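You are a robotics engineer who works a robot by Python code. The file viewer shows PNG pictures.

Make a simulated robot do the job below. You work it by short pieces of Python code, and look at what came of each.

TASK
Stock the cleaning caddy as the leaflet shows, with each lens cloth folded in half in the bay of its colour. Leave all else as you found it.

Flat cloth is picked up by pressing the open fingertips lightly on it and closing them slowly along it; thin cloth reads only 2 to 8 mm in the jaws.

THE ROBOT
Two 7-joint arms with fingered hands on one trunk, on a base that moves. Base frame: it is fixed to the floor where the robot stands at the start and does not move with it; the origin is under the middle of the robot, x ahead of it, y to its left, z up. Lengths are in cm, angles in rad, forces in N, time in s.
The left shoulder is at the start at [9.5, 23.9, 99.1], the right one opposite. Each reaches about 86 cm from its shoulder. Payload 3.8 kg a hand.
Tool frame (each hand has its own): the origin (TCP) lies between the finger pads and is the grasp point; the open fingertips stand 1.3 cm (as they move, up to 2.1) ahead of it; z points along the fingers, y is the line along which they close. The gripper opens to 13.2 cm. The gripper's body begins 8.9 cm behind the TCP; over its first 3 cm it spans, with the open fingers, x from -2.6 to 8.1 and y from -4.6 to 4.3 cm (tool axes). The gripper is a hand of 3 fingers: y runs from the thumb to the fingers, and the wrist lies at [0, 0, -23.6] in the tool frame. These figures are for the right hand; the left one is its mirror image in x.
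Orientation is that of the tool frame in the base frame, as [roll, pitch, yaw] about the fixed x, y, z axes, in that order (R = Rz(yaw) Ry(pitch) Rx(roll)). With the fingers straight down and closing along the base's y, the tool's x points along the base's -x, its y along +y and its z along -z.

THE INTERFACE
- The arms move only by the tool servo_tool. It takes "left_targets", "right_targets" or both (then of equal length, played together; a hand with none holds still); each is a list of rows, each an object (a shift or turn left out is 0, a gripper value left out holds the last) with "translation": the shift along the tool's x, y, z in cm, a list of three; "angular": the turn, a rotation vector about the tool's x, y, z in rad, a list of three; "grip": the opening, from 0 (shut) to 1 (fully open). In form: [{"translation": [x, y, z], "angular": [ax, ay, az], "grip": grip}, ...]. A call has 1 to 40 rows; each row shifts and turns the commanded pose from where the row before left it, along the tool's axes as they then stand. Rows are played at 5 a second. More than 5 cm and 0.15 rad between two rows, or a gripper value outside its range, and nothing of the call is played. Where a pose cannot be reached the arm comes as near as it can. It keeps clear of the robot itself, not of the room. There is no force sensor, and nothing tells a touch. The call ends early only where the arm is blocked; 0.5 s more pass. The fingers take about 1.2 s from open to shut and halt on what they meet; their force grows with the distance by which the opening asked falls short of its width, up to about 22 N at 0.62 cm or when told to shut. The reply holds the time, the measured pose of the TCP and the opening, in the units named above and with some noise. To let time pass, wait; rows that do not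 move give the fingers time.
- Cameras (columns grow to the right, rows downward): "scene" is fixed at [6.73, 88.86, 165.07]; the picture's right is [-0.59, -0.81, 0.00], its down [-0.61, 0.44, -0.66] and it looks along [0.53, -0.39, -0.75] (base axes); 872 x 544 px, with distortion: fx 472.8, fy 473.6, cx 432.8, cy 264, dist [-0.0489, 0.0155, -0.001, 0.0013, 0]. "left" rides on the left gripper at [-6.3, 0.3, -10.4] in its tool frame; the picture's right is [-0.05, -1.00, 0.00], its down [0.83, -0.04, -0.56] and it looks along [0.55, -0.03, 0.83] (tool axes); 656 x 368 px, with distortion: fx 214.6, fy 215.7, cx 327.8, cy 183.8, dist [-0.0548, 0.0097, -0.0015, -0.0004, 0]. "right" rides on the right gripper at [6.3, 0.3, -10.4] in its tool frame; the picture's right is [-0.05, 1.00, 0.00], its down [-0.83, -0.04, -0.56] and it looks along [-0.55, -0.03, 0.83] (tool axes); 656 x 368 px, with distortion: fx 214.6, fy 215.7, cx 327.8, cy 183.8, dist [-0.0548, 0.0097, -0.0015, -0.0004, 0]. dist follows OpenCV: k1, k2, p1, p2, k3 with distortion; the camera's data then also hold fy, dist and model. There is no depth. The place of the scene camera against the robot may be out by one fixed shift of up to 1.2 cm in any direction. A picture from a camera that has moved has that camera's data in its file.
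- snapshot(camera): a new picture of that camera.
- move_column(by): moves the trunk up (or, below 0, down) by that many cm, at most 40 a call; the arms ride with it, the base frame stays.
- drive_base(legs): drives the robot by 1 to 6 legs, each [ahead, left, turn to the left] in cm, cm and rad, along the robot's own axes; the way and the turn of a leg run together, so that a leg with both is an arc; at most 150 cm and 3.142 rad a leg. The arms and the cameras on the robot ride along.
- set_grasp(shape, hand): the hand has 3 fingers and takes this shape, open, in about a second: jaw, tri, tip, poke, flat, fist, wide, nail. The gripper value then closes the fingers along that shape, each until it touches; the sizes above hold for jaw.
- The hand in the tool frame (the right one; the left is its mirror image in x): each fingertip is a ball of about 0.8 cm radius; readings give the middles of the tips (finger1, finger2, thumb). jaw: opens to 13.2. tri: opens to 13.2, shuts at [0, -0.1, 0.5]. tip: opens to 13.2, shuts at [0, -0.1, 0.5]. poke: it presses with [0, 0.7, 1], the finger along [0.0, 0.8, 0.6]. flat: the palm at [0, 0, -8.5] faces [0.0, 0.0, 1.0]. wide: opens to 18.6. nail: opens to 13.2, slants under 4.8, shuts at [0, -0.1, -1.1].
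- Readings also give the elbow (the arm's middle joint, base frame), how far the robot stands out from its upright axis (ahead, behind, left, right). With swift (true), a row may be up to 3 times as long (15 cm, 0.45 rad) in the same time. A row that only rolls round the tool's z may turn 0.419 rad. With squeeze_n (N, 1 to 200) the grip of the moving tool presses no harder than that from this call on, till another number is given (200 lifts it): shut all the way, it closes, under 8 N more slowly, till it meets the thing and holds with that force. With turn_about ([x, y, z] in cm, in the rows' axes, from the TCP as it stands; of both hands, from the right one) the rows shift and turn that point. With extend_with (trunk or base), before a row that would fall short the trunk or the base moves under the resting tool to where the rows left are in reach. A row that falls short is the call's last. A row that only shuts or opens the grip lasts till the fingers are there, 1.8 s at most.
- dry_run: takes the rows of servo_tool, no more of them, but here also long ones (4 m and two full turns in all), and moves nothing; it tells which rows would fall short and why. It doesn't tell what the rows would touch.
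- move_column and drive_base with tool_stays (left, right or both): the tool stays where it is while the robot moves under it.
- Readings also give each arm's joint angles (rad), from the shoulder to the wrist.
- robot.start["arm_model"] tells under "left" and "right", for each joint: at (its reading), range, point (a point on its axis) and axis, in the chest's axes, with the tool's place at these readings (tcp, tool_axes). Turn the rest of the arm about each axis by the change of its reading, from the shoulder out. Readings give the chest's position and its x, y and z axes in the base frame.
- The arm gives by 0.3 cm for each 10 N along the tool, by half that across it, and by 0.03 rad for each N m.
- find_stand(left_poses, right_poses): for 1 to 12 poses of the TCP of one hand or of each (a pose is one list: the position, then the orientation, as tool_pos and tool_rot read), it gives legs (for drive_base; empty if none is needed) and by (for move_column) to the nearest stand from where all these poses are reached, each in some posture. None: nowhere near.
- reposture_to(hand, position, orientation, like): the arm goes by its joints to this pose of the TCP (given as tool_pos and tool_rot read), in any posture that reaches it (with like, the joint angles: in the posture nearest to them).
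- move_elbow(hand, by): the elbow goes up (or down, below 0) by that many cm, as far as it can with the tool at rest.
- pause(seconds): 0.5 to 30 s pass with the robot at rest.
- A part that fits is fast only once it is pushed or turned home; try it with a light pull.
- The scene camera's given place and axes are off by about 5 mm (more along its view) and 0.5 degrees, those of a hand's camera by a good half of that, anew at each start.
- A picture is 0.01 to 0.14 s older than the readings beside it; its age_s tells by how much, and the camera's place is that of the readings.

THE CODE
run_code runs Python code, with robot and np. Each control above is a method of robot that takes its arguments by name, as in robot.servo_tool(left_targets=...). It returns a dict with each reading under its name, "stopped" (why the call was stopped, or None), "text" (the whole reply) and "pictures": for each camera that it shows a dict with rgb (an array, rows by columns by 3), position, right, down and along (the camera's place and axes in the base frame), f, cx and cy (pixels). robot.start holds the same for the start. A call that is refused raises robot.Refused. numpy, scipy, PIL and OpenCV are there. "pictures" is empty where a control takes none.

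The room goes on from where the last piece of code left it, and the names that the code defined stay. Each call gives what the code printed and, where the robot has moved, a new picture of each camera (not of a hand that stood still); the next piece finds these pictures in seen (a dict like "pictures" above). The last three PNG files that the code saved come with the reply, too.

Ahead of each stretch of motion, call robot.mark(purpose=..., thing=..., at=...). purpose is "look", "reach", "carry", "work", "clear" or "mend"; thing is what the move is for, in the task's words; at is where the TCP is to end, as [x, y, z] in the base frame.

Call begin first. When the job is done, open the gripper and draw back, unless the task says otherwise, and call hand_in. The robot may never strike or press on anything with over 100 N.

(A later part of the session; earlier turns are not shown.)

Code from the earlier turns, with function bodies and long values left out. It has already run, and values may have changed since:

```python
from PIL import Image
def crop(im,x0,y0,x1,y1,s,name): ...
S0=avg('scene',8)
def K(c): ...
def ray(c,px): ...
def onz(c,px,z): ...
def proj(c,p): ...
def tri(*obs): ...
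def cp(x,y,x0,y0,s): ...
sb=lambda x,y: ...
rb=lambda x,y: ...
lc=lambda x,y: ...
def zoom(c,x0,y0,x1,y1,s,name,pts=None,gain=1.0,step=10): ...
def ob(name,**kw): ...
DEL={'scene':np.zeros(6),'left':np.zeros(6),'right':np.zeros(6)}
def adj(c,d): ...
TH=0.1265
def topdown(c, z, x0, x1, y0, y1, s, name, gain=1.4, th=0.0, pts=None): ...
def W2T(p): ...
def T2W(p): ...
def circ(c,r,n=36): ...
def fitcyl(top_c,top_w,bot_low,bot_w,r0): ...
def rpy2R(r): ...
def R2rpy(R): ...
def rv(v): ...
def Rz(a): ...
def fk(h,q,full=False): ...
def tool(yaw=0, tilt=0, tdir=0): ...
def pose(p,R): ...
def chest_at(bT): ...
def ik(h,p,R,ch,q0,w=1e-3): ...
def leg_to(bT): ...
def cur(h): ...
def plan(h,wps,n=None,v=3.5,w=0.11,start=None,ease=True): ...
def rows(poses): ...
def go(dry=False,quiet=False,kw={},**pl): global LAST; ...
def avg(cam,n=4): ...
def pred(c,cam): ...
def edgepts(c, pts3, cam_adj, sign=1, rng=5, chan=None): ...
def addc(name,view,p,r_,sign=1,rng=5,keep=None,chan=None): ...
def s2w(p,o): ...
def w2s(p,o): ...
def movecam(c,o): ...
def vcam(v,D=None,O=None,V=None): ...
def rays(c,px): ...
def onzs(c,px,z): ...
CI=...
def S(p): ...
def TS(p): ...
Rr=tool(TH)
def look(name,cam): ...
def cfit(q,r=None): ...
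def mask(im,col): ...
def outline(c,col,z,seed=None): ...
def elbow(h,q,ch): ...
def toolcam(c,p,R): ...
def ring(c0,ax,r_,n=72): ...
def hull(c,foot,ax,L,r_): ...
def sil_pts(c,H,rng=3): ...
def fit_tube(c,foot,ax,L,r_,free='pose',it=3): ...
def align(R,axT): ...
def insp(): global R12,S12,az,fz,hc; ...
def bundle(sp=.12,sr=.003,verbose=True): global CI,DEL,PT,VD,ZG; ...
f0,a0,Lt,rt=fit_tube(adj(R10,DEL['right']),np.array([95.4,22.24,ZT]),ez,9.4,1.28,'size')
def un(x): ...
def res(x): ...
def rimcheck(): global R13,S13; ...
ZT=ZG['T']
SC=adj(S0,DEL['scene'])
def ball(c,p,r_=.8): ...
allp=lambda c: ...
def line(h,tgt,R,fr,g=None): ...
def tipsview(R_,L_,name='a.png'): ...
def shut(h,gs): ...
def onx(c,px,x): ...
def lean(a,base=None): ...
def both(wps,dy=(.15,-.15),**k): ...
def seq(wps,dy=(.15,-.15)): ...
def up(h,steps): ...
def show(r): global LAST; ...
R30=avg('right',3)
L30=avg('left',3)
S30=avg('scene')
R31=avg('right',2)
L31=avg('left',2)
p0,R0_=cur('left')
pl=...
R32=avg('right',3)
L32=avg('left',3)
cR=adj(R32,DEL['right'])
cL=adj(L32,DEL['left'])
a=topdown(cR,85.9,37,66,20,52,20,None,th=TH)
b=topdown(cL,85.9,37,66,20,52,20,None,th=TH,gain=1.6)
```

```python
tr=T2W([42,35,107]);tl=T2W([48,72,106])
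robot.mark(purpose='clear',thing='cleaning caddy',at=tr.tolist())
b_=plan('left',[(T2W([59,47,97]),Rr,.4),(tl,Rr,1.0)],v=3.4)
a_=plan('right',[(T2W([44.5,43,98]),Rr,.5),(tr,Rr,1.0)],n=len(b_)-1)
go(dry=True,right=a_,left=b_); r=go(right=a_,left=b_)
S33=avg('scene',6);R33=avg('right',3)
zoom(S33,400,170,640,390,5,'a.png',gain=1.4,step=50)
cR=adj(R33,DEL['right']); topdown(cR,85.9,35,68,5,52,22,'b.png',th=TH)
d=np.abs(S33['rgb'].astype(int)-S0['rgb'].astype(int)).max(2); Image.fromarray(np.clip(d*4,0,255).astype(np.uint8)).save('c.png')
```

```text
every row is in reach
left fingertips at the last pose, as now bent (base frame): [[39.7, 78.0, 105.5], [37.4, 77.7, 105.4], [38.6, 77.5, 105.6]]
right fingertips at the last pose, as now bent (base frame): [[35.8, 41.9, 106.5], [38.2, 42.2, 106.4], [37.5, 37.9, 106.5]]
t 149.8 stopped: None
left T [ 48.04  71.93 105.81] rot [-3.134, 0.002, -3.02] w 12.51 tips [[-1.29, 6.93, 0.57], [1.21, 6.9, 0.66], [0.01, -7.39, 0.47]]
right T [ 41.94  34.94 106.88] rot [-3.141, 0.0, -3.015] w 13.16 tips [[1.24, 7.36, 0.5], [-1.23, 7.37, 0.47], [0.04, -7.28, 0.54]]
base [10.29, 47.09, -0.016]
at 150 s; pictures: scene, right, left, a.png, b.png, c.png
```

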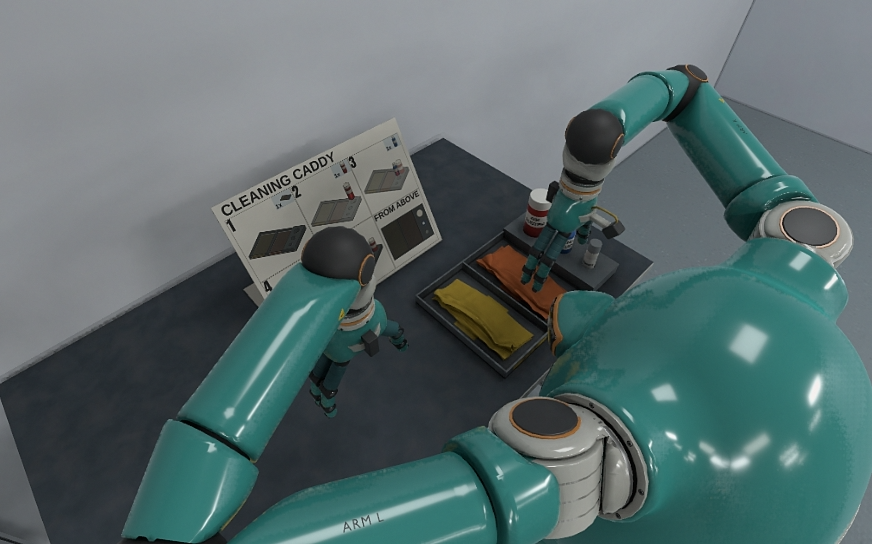

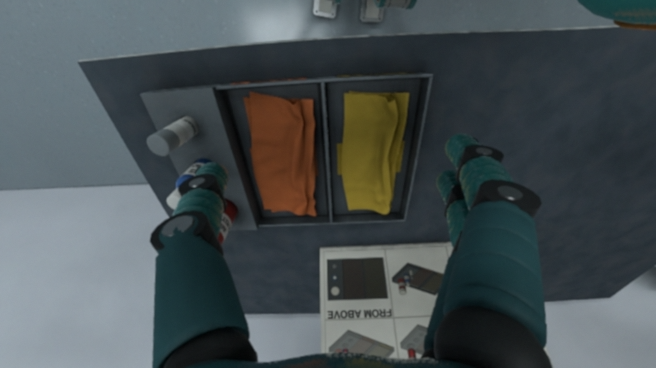

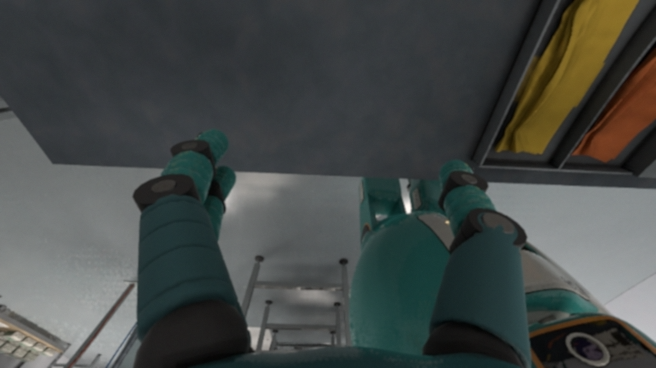

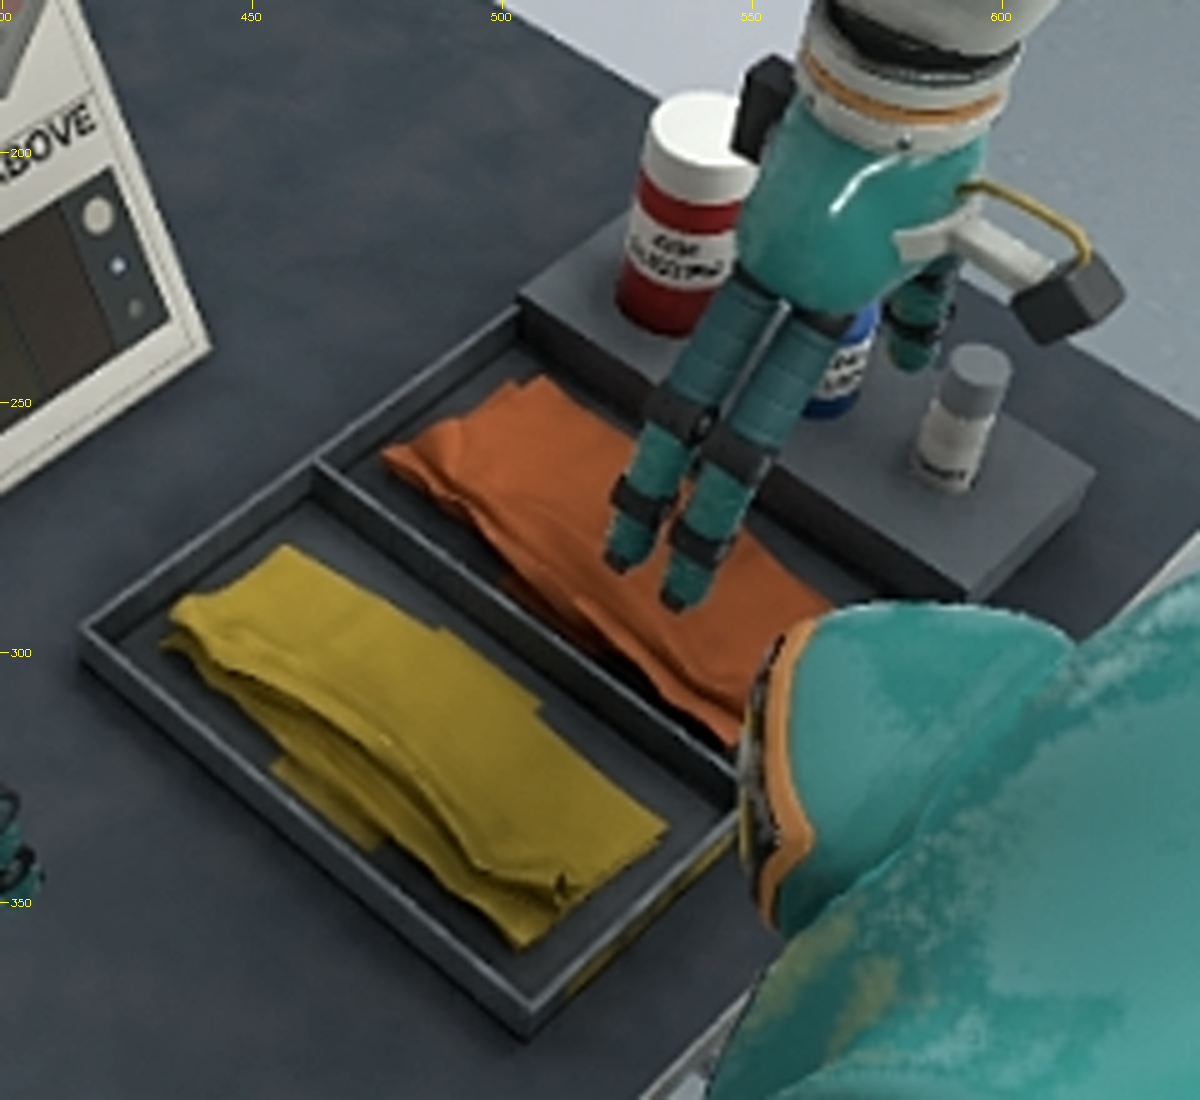

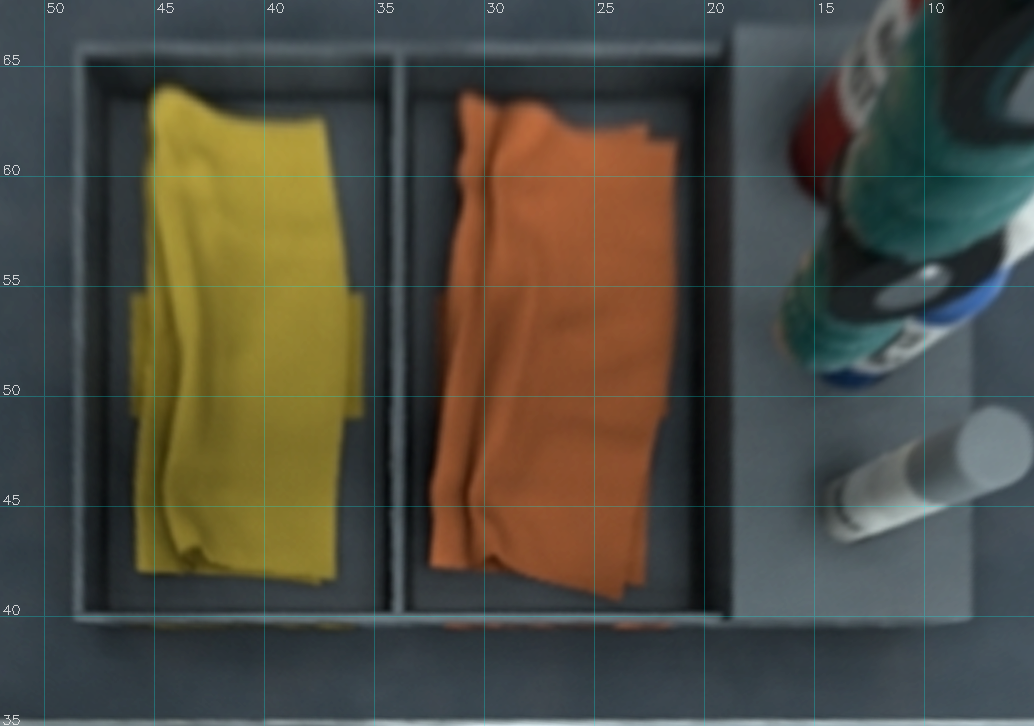

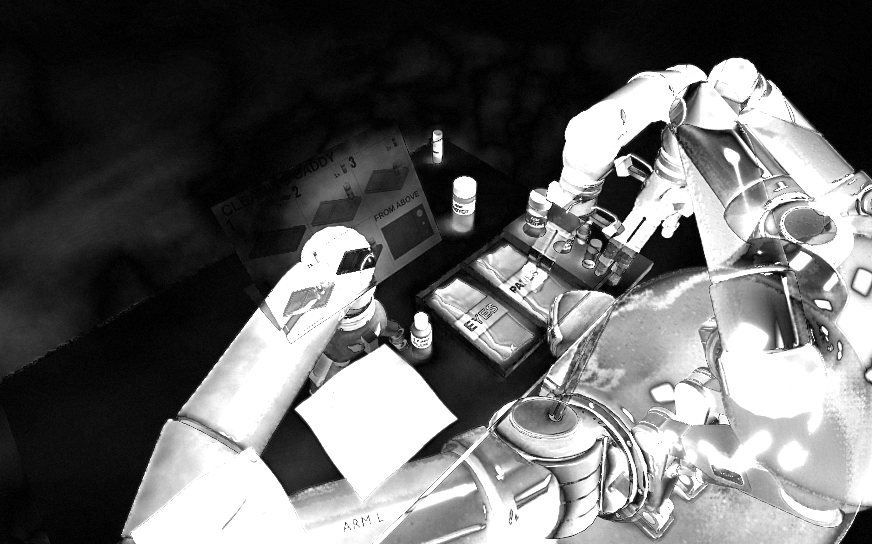

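```python
pts=[]
for n,hgt,r_ in(('Bred',CI['red'][2]-ZT,2.57),('Bblue',CI['blue'][2]-ZT,1.18),('Btube',Lt,1.27)):
    pts+=list(circ([*CI[n][:2],85.56+hgt],r_,12)); print(n,round(hgt,2))
z1=zoom(S12,515,175,615,275,7,None,pts=proj(SC,pts[:24]),gain=1.2,step=50)
z2=zoom(S33,515,175,615,275,7,None,pts=proj(SC,pts),gain=1.2,step=50)
Image.fromarray(np.hstack([z1,z2])).save('a.png')
zoom(L30,480,150,656,368,4,'b.png',pts=proj(adj(L30,DEL['left']),pts),gain=1.2,step=50)
```

```text
Bred 13.04
Bblue 11.25
Btube 9.36
at 150 s; pictures: a.png, b.png
```

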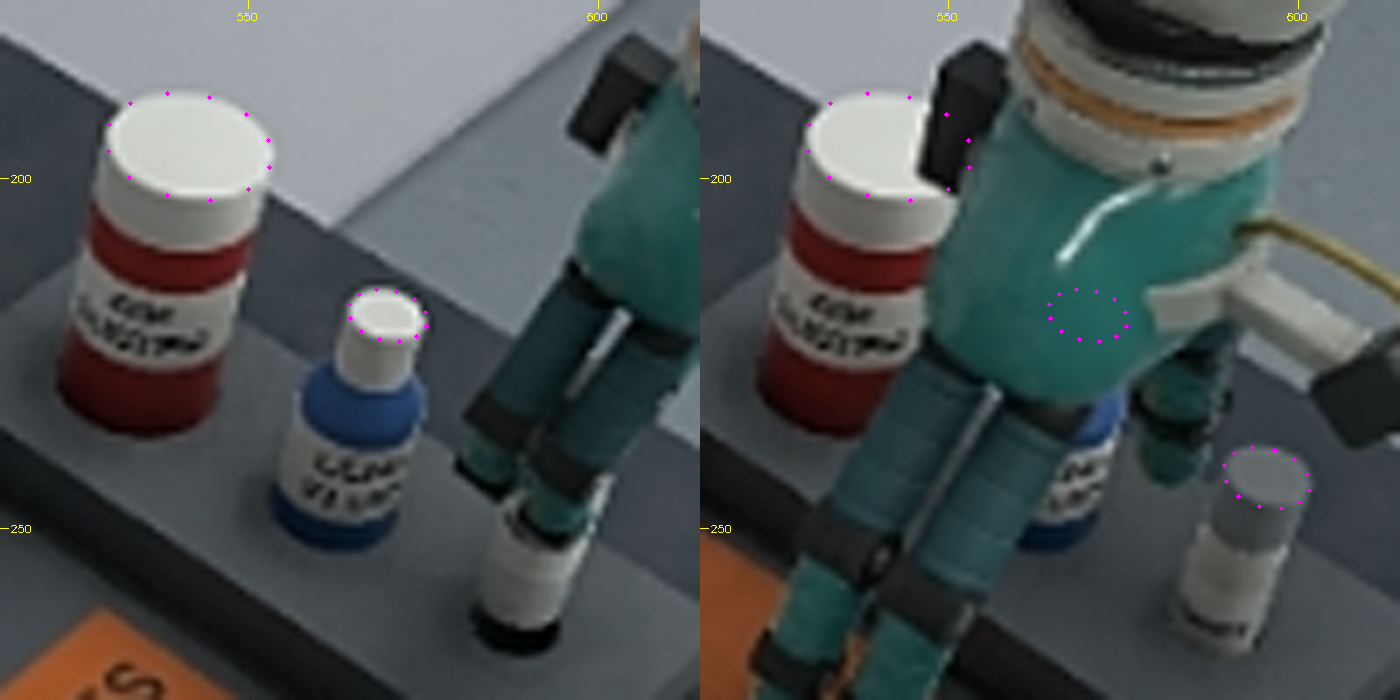

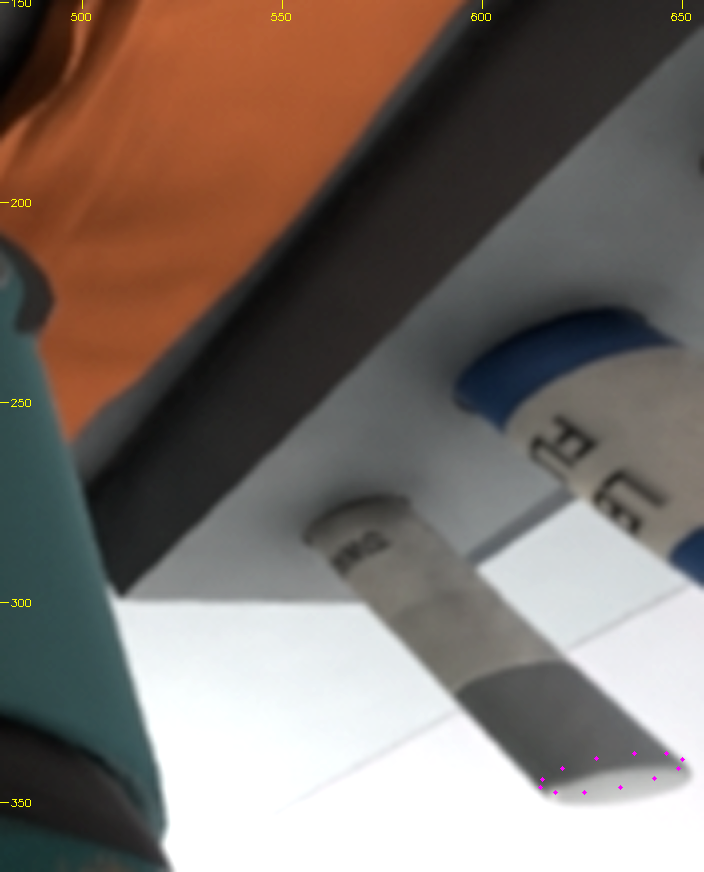

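Request:
hand_in()

```text
Handed in.
```

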